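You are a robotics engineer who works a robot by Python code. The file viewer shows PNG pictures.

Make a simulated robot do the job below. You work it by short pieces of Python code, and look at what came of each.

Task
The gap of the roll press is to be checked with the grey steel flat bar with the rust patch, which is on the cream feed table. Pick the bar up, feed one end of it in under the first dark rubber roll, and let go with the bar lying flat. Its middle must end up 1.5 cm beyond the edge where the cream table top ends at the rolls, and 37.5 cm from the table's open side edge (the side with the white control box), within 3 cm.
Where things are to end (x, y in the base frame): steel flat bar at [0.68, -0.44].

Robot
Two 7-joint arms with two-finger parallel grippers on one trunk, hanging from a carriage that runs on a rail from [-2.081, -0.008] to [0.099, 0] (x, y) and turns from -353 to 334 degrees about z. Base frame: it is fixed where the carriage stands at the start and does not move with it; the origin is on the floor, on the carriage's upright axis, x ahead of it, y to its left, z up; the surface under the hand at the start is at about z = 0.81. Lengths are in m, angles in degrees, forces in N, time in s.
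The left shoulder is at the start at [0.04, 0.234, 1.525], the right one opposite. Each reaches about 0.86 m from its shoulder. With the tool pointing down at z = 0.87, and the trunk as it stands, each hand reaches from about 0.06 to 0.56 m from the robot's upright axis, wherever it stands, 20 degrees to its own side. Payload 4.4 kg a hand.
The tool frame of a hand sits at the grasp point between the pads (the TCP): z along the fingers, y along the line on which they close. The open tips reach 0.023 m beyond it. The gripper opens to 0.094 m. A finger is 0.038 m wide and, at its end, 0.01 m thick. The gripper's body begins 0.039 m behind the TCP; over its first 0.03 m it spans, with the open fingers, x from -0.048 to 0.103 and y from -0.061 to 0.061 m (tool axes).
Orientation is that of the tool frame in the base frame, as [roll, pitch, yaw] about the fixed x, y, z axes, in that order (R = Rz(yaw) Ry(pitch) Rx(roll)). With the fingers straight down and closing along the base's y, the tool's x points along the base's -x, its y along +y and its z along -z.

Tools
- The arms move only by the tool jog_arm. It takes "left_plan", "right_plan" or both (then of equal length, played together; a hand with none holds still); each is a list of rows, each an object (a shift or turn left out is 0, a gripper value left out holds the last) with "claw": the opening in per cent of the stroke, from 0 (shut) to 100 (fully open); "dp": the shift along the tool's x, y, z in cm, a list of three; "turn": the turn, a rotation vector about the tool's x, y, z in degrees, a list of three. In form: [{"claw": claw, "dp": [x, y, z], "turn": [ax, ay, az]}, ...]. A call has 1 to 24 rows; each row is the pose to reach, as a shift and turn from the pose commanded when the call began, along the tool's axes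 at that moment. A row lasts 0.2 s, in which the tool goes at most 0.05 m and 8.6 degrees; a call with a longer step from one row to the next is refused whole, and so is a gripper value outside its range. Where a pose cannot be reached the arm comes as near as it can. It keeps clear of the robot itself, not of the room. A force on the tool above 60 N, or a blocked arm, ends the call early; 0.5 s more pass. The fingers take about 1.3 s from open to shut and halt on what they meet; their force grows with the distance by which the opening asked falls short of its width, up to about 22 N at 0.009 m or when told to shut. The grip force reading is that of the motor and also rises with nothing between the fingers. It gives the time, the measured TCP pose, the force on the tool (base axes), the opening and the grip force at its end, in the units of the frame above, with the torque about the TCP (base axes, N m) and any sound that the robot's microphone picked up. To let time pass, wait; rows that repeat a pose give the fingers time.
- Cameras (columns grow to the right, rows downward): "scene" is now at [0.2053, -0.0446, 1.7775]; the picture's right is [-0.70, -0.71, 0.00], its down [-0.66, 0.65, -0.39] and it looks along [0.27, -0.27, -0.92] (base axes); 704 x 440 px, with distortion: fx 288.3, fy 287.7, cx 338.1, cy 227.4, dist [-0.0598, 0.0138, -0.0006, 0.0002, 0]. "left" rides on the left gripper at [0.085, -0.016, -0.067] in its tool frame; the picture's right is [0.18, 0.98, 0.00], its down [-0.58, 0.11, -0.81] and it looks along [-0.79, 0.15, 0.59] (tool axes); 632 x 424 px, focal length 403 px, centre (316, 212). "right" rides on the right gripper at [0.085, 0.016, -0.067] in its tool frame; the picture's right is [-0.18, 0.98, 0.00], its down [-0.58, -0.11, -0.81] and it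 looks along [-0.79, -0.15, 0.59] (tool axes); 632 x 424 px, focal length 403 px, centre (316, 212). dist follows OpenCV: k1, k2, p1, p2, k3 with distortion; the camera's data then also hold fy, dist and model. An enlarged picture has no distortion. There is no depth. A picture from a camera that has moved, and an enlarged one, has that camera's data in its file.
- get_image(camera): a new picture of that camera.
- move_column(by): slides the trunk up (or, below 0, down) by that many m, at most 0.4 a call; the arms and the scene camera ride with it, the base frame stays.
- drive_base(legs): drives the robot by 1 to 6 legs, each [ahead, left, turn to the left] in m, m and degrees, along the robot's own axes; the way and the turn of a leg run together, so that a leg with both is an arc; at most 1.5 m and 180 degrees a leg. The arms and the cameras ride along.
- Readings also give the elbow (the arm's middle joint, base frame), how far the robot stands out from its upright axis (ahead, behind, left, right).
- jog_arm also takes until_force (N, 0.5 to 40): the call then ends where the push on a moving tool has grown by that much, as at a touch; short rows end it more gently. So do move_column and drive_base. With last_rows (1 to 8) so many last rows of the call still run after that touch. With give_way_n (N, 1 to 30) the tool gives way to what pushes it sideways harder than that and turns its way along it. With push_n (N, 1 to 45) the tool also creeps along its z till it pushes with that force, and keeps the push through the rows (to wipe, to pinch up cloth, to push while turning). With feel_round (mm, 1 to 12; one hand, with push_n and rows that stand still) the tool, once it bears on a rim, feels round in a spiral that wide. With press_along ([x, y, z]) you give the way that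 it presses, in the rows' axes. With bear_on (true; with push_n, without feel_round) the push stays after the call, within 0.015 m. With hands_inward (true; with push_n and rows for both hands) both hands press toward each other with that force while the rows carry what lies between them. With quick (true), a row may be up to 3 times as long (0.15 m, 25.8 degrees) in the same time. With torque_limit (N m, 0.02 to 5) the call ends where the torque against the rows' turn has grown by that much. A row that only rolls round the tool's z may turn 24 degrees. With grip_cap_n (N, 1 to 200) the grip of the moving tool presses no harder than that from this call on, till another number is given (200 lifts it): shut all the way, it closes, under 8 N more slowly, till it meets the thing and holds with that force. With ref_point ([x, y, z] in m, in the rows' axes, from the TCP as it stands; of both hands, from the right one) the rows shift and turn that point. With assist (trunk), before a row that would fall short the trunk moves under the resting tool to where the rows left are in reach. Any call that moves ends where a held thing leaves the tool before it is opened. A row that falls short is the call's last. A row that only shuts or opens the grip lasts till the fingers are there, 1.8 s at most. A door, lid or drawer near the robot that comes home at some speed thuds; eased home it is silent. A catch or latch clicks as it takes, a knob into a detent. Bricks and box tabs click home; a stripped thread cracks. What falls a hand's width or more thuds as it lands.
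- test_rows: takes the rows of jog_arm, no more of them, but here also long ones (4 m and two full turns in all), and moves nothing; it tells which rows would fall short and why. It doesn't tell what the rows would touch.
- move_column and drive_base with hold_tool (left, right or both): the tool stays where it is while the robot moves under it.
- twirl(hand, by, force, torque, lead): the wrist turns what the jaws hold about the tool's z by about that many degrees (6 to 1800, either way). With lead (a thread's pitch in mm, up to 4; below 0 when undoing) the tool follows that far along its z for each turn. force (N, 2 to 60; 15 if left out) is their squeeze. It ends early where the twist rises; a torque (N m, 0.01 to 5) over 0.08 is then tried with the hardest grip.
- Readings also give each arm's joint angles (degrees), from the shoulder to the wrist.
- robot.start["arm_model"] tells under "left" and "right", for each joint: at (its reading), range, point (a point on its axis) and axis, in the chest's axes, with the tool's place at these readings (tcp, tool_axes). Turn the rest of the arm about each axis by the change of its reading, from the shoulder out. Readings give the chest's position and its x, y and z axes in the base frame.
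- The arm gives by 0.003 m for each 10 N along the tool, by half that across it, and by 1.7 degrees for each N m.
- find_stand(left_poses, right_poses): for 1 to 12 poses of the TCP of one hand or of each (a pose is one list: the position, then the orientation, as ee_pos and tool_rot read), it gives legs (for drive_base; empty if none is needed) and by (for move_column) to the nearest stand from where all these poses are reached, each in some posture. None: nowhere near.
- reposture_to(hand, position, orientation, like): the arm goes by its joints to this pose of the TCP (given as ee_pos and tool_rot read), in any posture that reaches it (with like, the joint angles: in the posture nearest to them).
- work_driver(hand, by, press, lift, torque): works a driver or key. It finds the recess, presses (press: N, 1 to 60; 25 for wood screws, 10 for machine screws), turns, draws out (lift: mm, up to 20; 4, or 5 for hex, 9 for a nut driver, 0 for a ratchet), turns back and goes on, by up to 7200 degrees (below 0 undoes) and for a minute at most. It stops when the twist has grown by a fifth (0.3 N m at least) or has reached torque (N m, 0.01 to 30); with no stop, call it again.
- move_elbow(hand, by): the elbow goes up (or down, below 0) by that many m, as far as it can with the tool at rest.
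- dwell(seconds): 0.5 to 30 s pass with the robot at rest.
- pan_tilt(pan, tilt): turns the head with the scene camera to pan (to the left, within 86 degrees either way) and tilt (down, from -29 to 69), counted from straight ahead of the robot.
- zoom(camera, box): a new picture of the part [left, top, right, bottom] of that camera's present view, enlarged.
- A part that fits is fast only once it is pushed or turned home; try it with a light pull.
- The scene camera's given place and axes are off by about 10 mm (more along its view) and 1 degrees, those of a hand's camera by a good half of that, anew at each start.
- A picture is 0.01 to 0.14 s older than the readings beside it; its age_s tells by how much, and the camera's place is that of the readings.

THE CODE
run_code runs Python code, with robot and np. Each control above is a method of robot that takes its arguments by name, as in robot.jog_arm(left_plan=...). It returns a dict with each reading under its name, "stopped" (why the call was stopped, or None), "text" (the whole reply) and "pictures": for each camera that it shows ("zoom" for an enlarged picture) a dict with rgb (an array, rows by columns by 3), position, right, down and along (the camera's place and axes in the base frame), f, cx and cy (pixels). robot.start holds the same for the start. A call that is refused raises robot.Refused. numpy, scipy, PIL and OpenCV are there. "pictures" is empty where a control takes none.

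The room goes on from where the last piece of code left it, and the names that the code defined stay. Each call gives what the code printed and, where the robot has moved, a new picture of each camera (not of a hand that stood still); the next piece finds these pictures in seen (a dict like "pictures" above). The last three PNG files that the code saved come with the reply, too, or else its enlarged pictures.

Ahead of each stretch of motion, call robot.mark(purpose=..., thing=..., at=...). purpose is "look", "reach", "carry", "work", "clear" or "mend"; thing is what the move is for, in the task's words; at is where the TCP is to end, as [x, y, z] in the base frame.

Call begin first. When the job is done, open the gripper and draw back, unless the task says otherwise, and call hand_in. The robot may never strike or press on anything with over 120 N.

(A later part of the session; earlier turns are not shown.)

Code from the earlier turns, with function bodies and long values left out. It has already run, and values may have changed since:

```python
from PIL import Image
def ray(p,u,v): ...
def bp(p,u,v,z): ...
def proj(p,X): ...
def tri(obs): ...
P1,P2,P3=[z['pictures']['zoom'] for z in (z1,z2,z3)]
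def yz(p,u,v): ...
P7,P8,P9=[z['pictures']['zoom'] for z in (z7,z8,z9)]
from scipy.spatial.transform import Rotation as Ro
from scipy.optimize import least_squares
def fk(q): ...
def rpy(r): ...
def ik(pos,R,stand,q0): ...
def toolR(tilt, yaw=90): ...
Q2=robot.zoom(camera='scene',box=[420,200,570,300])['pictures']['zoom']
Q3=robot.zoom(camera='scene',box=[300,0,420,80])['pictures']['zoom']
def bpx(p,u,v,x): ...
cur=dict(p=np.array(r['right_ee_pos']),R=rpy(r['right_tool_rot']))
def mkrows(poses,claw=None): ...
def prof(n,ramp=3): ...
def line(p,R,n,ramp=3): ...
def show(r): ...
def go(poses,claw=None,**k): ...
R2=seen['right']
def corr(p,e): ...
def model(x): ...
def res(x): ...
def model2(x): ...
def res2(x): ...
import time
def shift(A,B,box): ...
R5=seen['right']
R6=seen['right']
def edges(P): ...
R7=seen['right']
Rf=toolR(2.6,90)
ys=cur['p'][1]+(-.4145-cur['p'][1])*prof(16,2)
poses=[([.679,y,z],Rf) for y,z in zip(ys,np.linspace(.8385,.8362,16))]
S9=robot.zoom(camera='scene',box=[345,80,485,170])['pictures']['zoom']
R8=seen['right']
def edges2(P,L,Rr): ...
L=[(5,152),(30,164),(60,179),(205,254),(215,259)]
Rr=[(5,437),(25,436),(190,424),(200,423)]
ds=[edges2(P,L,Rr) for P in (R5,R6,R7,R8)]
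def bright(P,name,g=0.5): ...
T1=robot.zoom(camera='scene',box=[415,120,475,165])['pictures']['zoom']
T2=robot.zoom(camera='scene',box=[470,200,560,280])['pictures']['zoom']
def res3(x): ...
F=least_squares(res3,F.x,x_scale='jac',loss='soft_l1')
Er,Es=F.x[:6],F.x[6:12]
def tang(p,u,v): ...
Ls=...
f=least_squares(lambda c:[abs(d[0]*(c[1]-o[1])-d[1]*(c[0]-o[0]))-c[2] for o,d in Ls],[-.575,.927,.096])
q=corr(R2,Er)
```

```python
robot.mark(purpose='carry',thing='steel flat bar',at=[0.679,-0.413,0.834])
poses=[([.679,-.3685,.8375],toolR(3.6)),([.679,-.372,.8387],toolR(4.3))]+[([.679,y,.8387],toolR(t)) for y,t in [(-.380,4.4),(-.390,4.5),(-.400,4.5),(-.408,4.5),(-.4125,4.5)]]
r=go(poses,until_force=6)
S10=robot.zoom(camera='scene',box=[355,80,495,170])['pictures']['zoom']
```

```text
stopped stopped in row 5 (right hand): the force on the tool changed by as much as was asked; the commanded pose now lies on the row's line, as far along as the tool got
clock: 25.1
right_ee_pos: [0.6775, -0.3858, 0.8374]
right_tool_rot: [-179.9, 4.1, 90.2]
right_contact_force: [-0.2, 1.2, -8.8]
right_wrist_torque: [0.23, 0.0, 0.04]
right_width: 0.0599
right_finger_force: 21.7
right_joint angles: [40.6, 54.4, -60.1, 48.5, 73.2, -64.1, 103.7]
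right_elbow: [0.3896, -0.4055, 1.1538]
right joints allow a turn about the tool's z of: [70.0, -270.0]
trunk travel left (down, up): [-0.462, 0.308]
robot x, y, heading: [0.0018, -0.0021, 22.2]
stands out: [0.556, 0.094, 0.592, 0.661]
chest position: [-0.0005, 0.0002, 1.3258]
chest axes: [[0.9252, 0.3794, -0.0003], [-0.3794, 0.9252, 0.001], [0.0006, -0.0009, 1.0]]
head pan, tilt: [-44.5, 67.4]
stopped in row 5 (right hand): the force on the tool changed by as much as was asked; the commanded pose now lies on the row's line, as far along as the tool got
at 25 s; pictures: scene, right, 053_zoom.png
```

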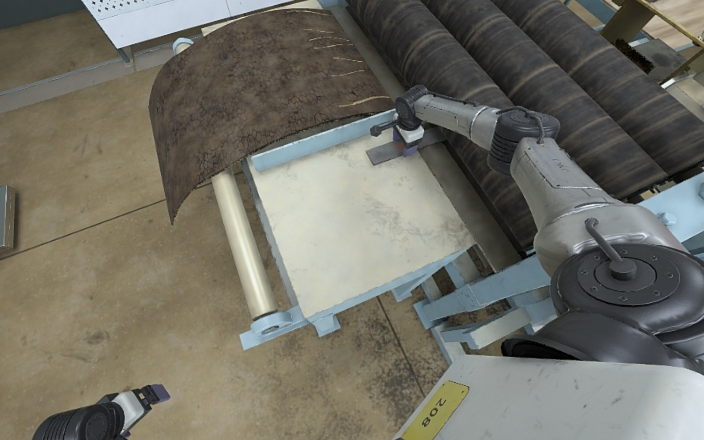

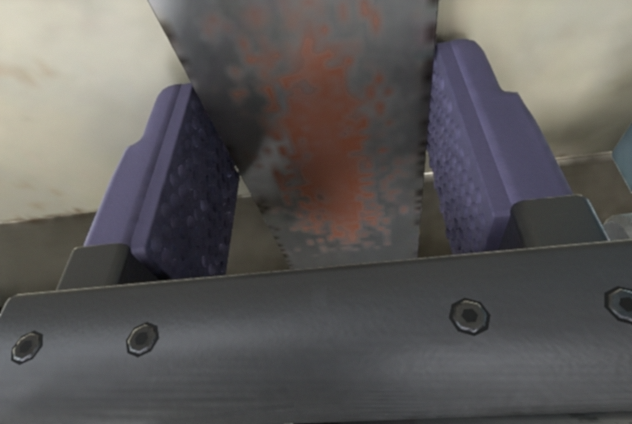

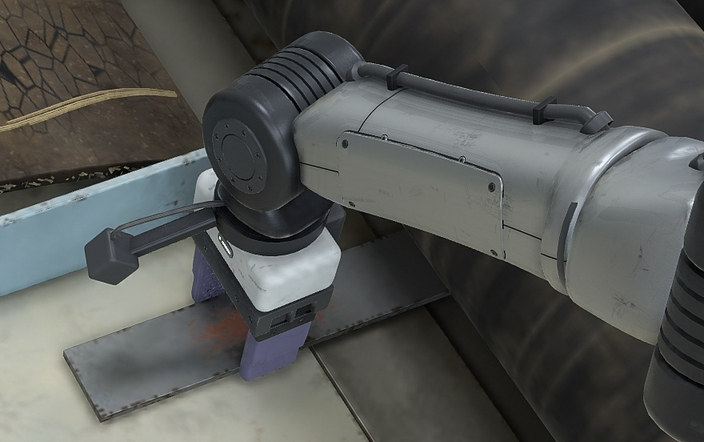

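```python
R9=seen['right']
from scipy.ndimage import map_coordinates,gaussian_filter
cam=dict(position=np.array([.085,.016,-.067]),right=np.array([-.1835,.983,0]),down=np.array([-.5805,-.1083,-.807]),along=np.array([-.7933,-.148,.5905]),f=402.6,cx=316,cy=212)
cam=corr(cam,Er)
def projN(p,X):
    d=X-p['position'];a=d@p['along'];return p['cx']+p['f']*(d@p['right'])/a,p['cy']+p['f']*(d@p['down'])/a
gx,gy=np.meshgrid(np.linspace(-.085,.025,160),np.linspace(-.024,.024,70));G=np.c_[gx.ravel(),gy.ravel(),np.zeros(gx.size)];z0=.8343-.8157
def feat(P,sg):
    g=P['rgb'].astype(float);return gaussian_filter((g[...,0]-g[...,2])/(g.sum(2)+1),sg)
def samp(I,x):
    X=Ro.from_rotvec(np.radians([x[4],x[0],x[5]])).apply(G)+[x[1]/1e3,x[3]/1e3,z0+x[2]/1e3];u,v=projN(cam,X);a=map_coordinates(I,[v,u],order=1,mode='nearest');return (a-a.mean())/a.std()
def inhand(P):
    x=np.zeros(6)+1e-3
    for sg in (4,2,1):
        a=samp(feat(R5,sg),np.zeros(6));I=feat(P,sg);x=least_squares(lambda x:samp(I,x)-a,x).x
    return x
def ends(P,tcp,rot):
    x=inhand(P);Rb=Ro.from_rotvec(np.radians([x[4],x[0],x[5]]))
    o=[np.array(tcp)+rpy(rot)@(Rb.apply([a,0,.006])+[x[1]/1e3,x[3]/1e3,z0+x[2]/1e3]) for a in (-.177,0,.123)]
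    print(x.round(2),'nose',o[0],'grip',o[1][2].round(4),'tail',o[2])
ends(R6,[0.5534,-0.1686,0.8942],[-179.9,-0.3,90.0]);ends(R7,[0.6796,-0.2369,0.8391],[-180.0,1.0,89.8]);ends(R8,[0.6791,-0.3684,0.8361],[-179.8,2.8,89.8]);ends(R9,r['right_ee_pos'],r['right_tool_rot'])
T3=robot.zoom(camera='scene',box=[415,120,475,165])['pictures']['zoom'];bright(T3,'t1.png')
T4=robot.zoom(camera='scene',box=[310,0,380,45])['pictures']['zoom'];bright(T4,'t2.png')
T5=robot.zoom(camera='scene',box=[500,232,545,268])['pictures']['zoom'];bright(T5,'t3.png')
```

```text
[ 0.8  -0.    0.23  0.    0.05 -0.  ] nose [ 0.5534 -0.3454  0.866 ] grip 0.8694 tail [ 0.5534 -0.0454  0.8717]
[ 2.08 -0.15  0.83 -0.01  0.02 -0.02] nose [ 0.679  -0.4142  0.8103] grip 0.8137 tail [ 0.68   -0.1143  0.816 ]
[ 3.36 -0.19  1.35 -0.02 -0.05 -0.01] nose [ 0.6784 -0.5465  0.8085] grip 0.8102 tail [ 0.6794 -0.2465  0.8114]
[ 3.9   0.1   1.71 -0.02  0.02 -0.01] nose [ 0.6781 -0.5642  0.8118] grip 0.8111 tail [ 0.677  -0.2642  0.8107]
at 25 s; pictures: t1.png, t2.png, t3.png
```

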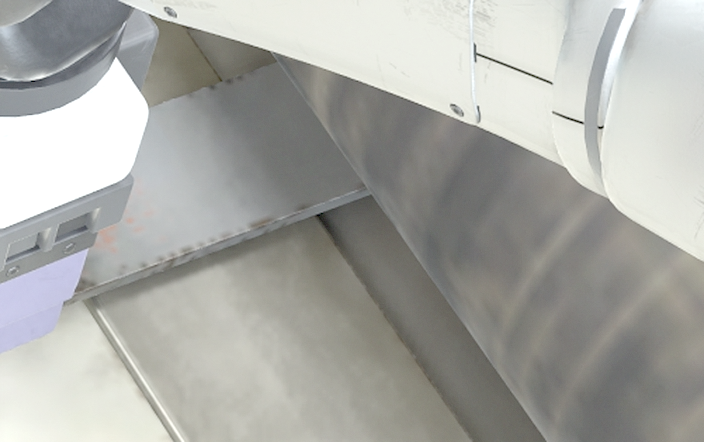

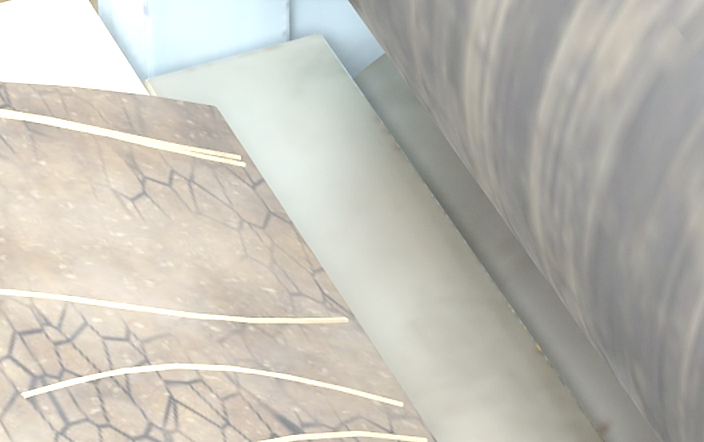

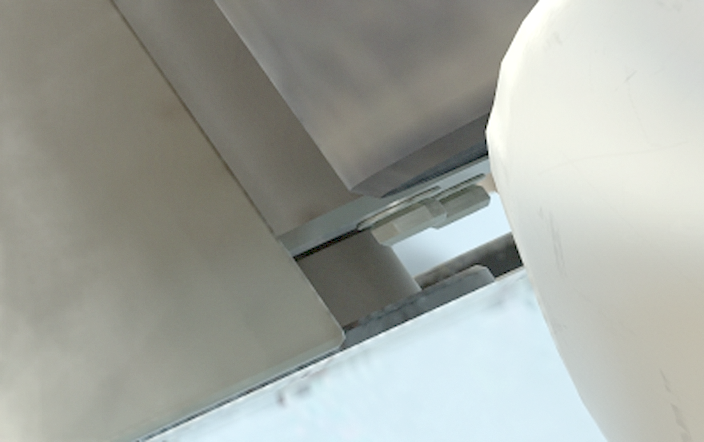

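```python
q4=corr(T4,Es);q3=corr(Q3,Es)
X,e=tri([(q4,322,36),(q3,253,259)]);print('plate far end',X,e,bp(q4,322,36,.808),bp(q3,253,259,.808),bp(q4,147,81,.808),bp(q3,168,283,.808))
xe=bp(q4,322,36,.808)[0]
for dx in (.02,.025,.03):
    print(dx,'lower',[bpx(q4,u,v,xe-dx) for u,v in [(355,80),(370,66),(385,54)]])
    pts=np.array([bpx(q3,u,v,bp(q3,253,259,.808)[0]-dx) for u,v in [(233,207),(224,185),(221,150),(228,112),(248,72),(280,35),(310,17),(345,9),(372,14)]])[:,1:]
    f=least_squares(lambda c:np.linalg.norm(pts-c[:2],axis=1)-c[2],[-.58,.93,.1]);print('   upper',f.x,f.x[1]-f.x[2])
q5=corr(T5,Es);print('plate',bp(q5,344,340,.808),'lower roll end',bp(q5,276,237,.80),bp(q5,350,203,.81),'upper end',bp(q5,351,190,.865))
q=corr(R2,Er);print('R2 last visible',bp(q,160+550/3,180+245/3,.812),bp(q,160+1000/3,180+200/3,.812))
T6=robot.zoom(camera='right',box=[500,130,632,260])['pictures']['zoom']
T7=robot.zoom(camera='scene',box=[440,90,704,300])['pictures']['zoom']
```

```text
plate far end [ 1.4831 -0.5129  0.8072] [np.float64(0.0003611641331163464), np.float64(0.0003611641331161781)] [ 1.4819 -0.512   0.808 ] [ 1.4819 -0.5128  0.808 ] [ 1.4831 -0.4233  0.808 ] [ 1.4828 -0.4249  0.808 ]
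0.02 lower [array([ 1.4619, -0.5206,  0.7976]), array([ 1.4619, -0.5283,  0.8019]), array([ 1.4619, -0.536 ,  0.8053])]
   upper [-0.5674  0.9221  0.0947] 0.8273964944896585
0.025 lower [array([ 1.4569, -0.5184,  0.8007]), array([ 1.4569, -0.5261,  0.805 ]), array([ 1.4569, -0.5337,  0.8084])]
   upper [-0.565   0.9255  0.0944] 0.8311668389812376
0.03 lower [array([ 1.4519, -0.5162,  0.8038]), array([ 1.4519, -0.5238,  0.808 ]), array([ 1.4519, -0.5314,  0.8114])]
   upper [-0.5626  0.9289  0.094 ] 0.8349371898559678
plate [ 0.2082 -0.5177  0.808 ] lower roll end [ 0.2351 -0.5241  0.8   ] [ 0.2349 -0.5378  0.81  ] upper end [ 0.2353 -0.4985  0.865 ]
R2 last visible [ 0.485 -0.577  0.812] [ 0.7164 -0.5721  0.812 ]
at 25 s; pictures: 058_zoom.png, 059_zoom.png
```

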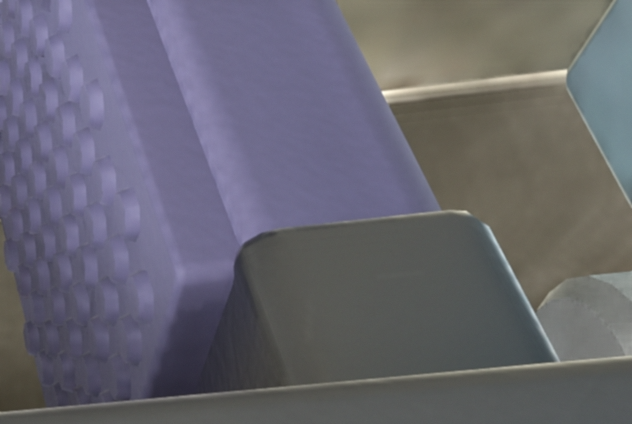

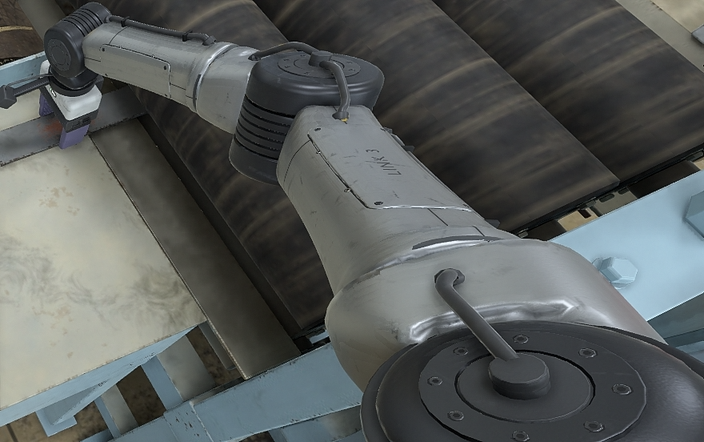

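```python
robot.mark(purpose='carry',thing='steel flat bar',at=[0.678,-0.412,0.837])
poses=[([.678,-.3862,.8395],toolR(4.9)),([.678,-.390,.8405],toolR(5.3))]+[([.678,y,.8405],toolR(t)) for y,t in [(-.398,5.4),(-.406,5.5),(-.412,5.6)]]
r=go(poses,until_force=7)
S11=robot.zoom(camera='scene',box=[355,80,495,170])['pictures']['zoom']
```

```text
stopped None
clock: 27.5
right_ee_pos: [0.68, -0.4141, 0.8433]
right_tool_rot: [179.9, 5.4, 89.6]
right_contact_force: [0.4, 0.0, -7.9]
right_wrist_torque: [0.24, 0.02, 0.0]
right_width: 0.0599
right_finger_force: 21.8
right_joint angles: [40.9, 54.9, -59.5, 45.3, 73.2, -64.3, 100.8]
right_elbow: [0.3917, -0.406, 1.1569]
right joints allow a turn about the tool's z of: [70.0, -270.0]
trunk travel left (down, up): [-0.462, 0.308]
robot x, y, heading: [0.0018, -0.0021, 22.2]
stands out: [0.549, 0.094, 0.592, 0.687]
chest position: [-0.0004, -0.0001, 1.3259]
chest axes: [[0.9252, 0.3794, -0.0003], [-0.3794, 0.9252, 0.0006], [0.0005, -0.0005, 1.0]]
head pan, tilt: [-44.5, 67.4]
at 28 s; pictures: scene, right, 061_zoom.png
```

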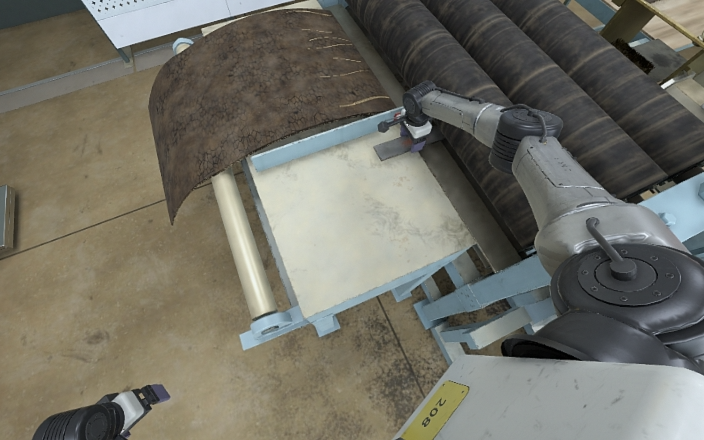

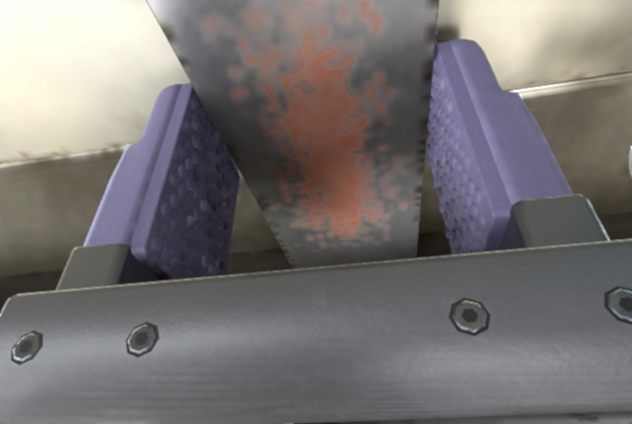

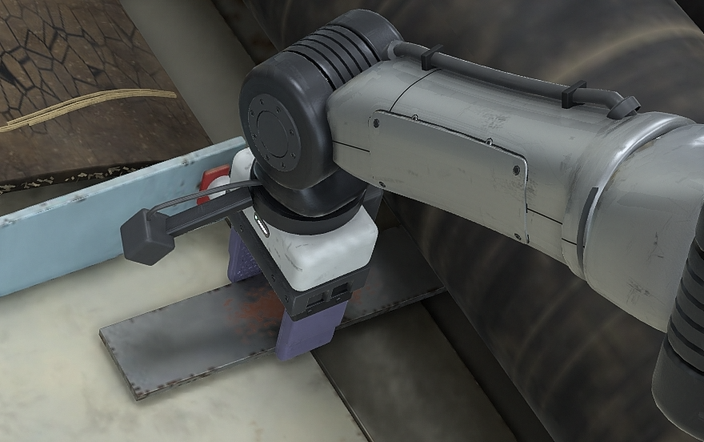

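```python
R10=seen['right'];ends(R10,r['right_ee_pos'],r['right_tool_rot'])
q=corr(S11,Es);print([bp(q,u,v,.822) for u,v in [(135,397),(99,331)]],bp(q,345,405,.8095))
poses=[([.678,-.412,z],toolR(5.7)) for z in np.arange(.8385,.830,-.002)]
r=go(poses,until_force=6)
```

```text
[ 5.38  0.15  2.1  -0.04  0.01  0.02] nose [ 0.6787 -0.5929  0.8167] grip 0.8167 tail [ 0.6809 -0.2929  0.8166]
[array([ 0.6502, -0.2914,  0.822 ]), array([ 0.7081, -0.2924,  0.822 ])] [ 0.5965 -0.4243  0.8095]
stopped stopped in row 5 (right hand): the force on the tool changed by as much as was asked; the commanded pose now lies on the row's line, as far along as the tool got
clock: 29.2
right_ee_pos: [0.6791, -0.4126, 0.8366]
right_tool_rot: [180.0, 6.3, 89.7]
right_contact_force: [0.1, 0.8, -6.0]
right_wrist_torque: [-0.1, -0.01, -0.02]
right_width: 0.0599
right_finger_force: 22.6
right_joint angles: [40.9, 54.1, -59.7, 44.2, 72.1, -63.9, 101.1]
right_elbow: [0.3957, -0.4025, 1.1519]
right joints allow a turn about the tool's z of: [70.0, -270.0]
trunk travel left (down, up): [-0.462, 0.308]
robot x, y, heading: [0.0018, -0.0021, 22.2]
stands out: [0.55, 0.094, 0.591, 0.686]
chest position: [-0.0003, -0.0002, 1.3258]
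chest axes: [[0.9252, 0.3795, -0.0003], [-0.3795, 0.9252, 0.0005], [0.0005, -0.0004, 1.0]]
head pan, tilt: [-44.5, 67.4]
stopped in row 5 (right hand): the force on the tool changed by as much as was asked; the commanded pose now lies on the row's line, as far along as the tool got
at 29 s; pictures: scene, right
```

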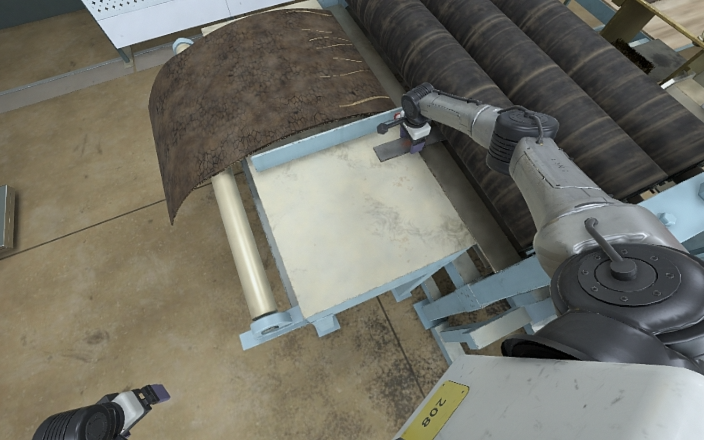

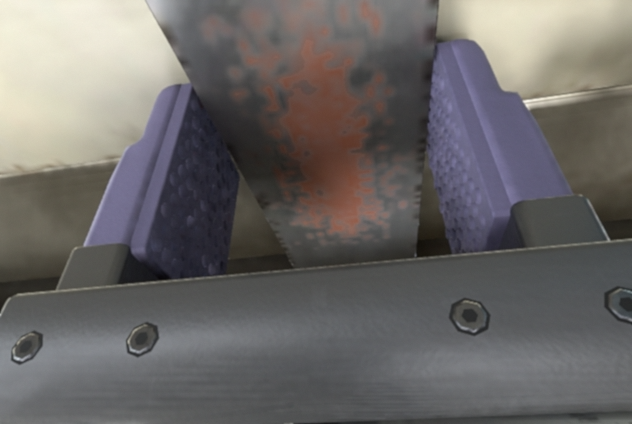

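```python
ends(seen['right'],r['right_ee_pos'],r['right_tool_rot'])
robot.mark(purpose='clear',thing='steel flat bar',at=[0.64,-0.27,1.0])
p0=cur['p'].copy();R0c=cur['R']
r=go([(p0,R0c)],claw=80)
if r['right_width']>0.068:
    B=np.array([p0,p0+[0,.008,.06],[.67,-.36,.97],[.64,-.27,1.0]])
    rv=Ro.from_matrix(R0c.T@toolR(3)).as_rotvec()
    poses=[((1-t)**3*B[0]+3*(1-t)**2*t*B[1]+3*(1-t)*t*t*B[2]+t**3*B[3],R0c@Ro.from_rotvec(rv*t).as_matrix()) for t in prof(9)]
    rows=mkrows(poses)
    for i,row in enumerate(rows): row['claw']=80 if i<3 else 100
    r=robot.jog_arm(right_plan=rows);show(r);cur.update(p=poses[-1][0],R=poses[-1][1])
S12=robot.zoom(camera='scene',box=[355,95,495,185])['pictures']['zoom']
S13=robot.zoom(camera='scene',box=[330,100,530,270])['pictures']['zoom']
```

```text
[ 6.12  0.17  2.29 -0.04  0.05  0.02] nose [ 0.6781 -0.5917  0.8104] grip 0.8098 tail [ 0.6797 -0.2917  0.8094]
stopped None
clock: 30.6
right_ee_pos: [0.679, -0.4128, 0.8365]
right_tool_rot: [179.8, 5.8, 90.1]
right_contact_force: [0.1, 1.0, -0.1]
right_mean force: [-0.24, 0.09, -1.09]
right_wrist_torque: [0.0, 0.0, 0.01]
right_width: 0.0748
right_finger_force: 0.1
right_joint angles: [40.6, 54.2, -59.4, 44.6, 72.5, -63.6, 100.5]
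right_elbow: [0.3909, -0.4036, 1.1546]
right joints allow a turn about the tool's z of: [70.0, -270.0]
trunk travel left (down, up): [-0.462, 0.308]
robot x, y, heading: [0.0018, -0.0021, 22.2]
stands out: [0.549, 0.094, 0.591, 0.686]
chest position: [0.0011, 0.0002, 1.3247]
chest axes: [[0.9252, 0.3794, 0.0], [-0.3794, 0.9252, 0.0], [0.0, 0.0, 1.0]]
head pan, tilt: [-44.5, 67.4]
stopped None
clock: 32.8
right_ee_pos: [0.6389, -0.2692, 1.0021]
right_tool_rot: [179.6, 2.8, 90.1]
right_contact_force: [-0.5, -0.3, 0.5]
right_wrist_torque: [0.05, -0.01, -0.01]
right_width: 0.0939
right_finger_force: 0.0
right_joint angles: [46.3, 66.2, -57.1, 90.0, 71.4, -83.8, 132.5]
right_elbow: [0.3799, -0.456, 1.2155]
right joints allow a turn about the tool's z of: [40.0, -300.0]
trunk travel left (down, up): [-0.462, 0.308]
robot x, y, heading: [0.0018, -0.0021, 22.2]
stands out: [0.563, 0.094, 0.591, 0.639]
chest position: [-0.0004, -0.0014, 1.3261]
chest axes: [[0.9252, 0.3794, -0.0001], [-0.3794, 0.9252, 0.0], [0.0001, 0.0, 1.0]]
head pan, tilt: [-44.5, 67.4]
at 33 s; pictures: scene, right, 067_zoom.png, 068_zoom.png
```

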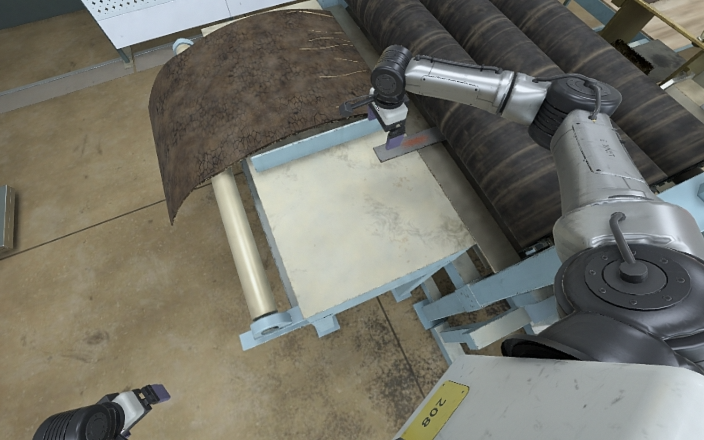

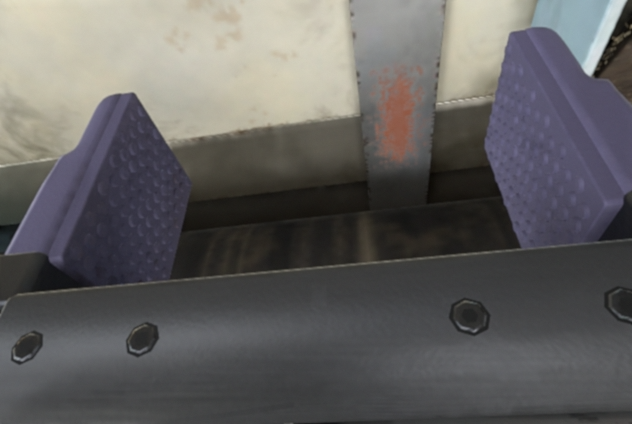

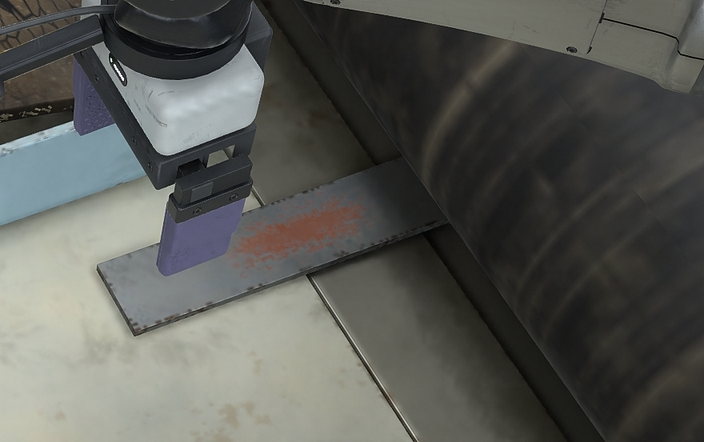

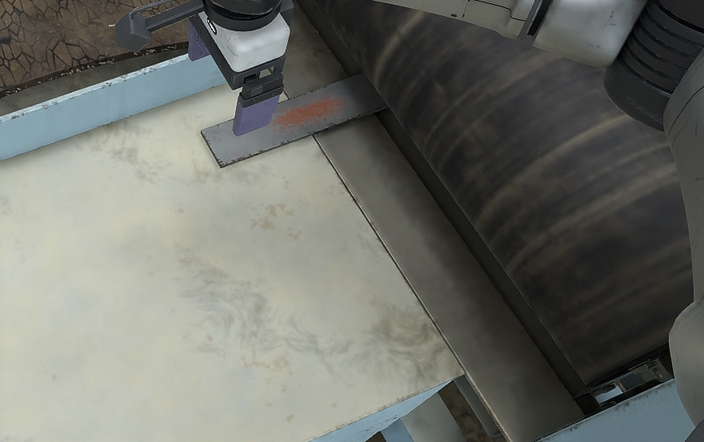

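```python
q=corr(S12,Es);c,d,e=[bp(q,u,v,.8155) for u,v in [(133,331),(96,265),(446,218)]]
ax=(e-c)/np.linalg.norm(e-c);mid=(c+d)/2+ax*.15
edge=bp(q,311,281,.8095);cor=bp(corr(S13,Es),464,374,.8095)
print('middle',mid,'axis',ax,'beyond edge',edge[1]-mid[1],'from side',mid[0]-cor[0])
time.sleep(1.0)
S14=robot.zoom(camera='scene',box=[355,95,495,185])['pictures']['zoom'];print(shift(S12,S14,(60,230,240,370)))
```

```text
middle [ 0.6807 -0.4427  0.8155] axis [-0.0014 -1.     -0.    ] beyond edge 0.01800673117210705 from side 0.3801950226478078
((-0.02813874579669573, -0.010352847426517542), 0.9655176357722577)
at 33 s; pictures: 070_zoom.png
```

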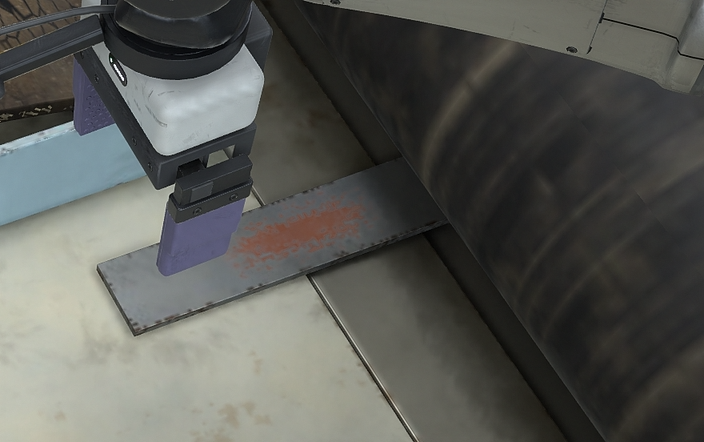

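Request:
hand_in()

```text
Handed in.
```

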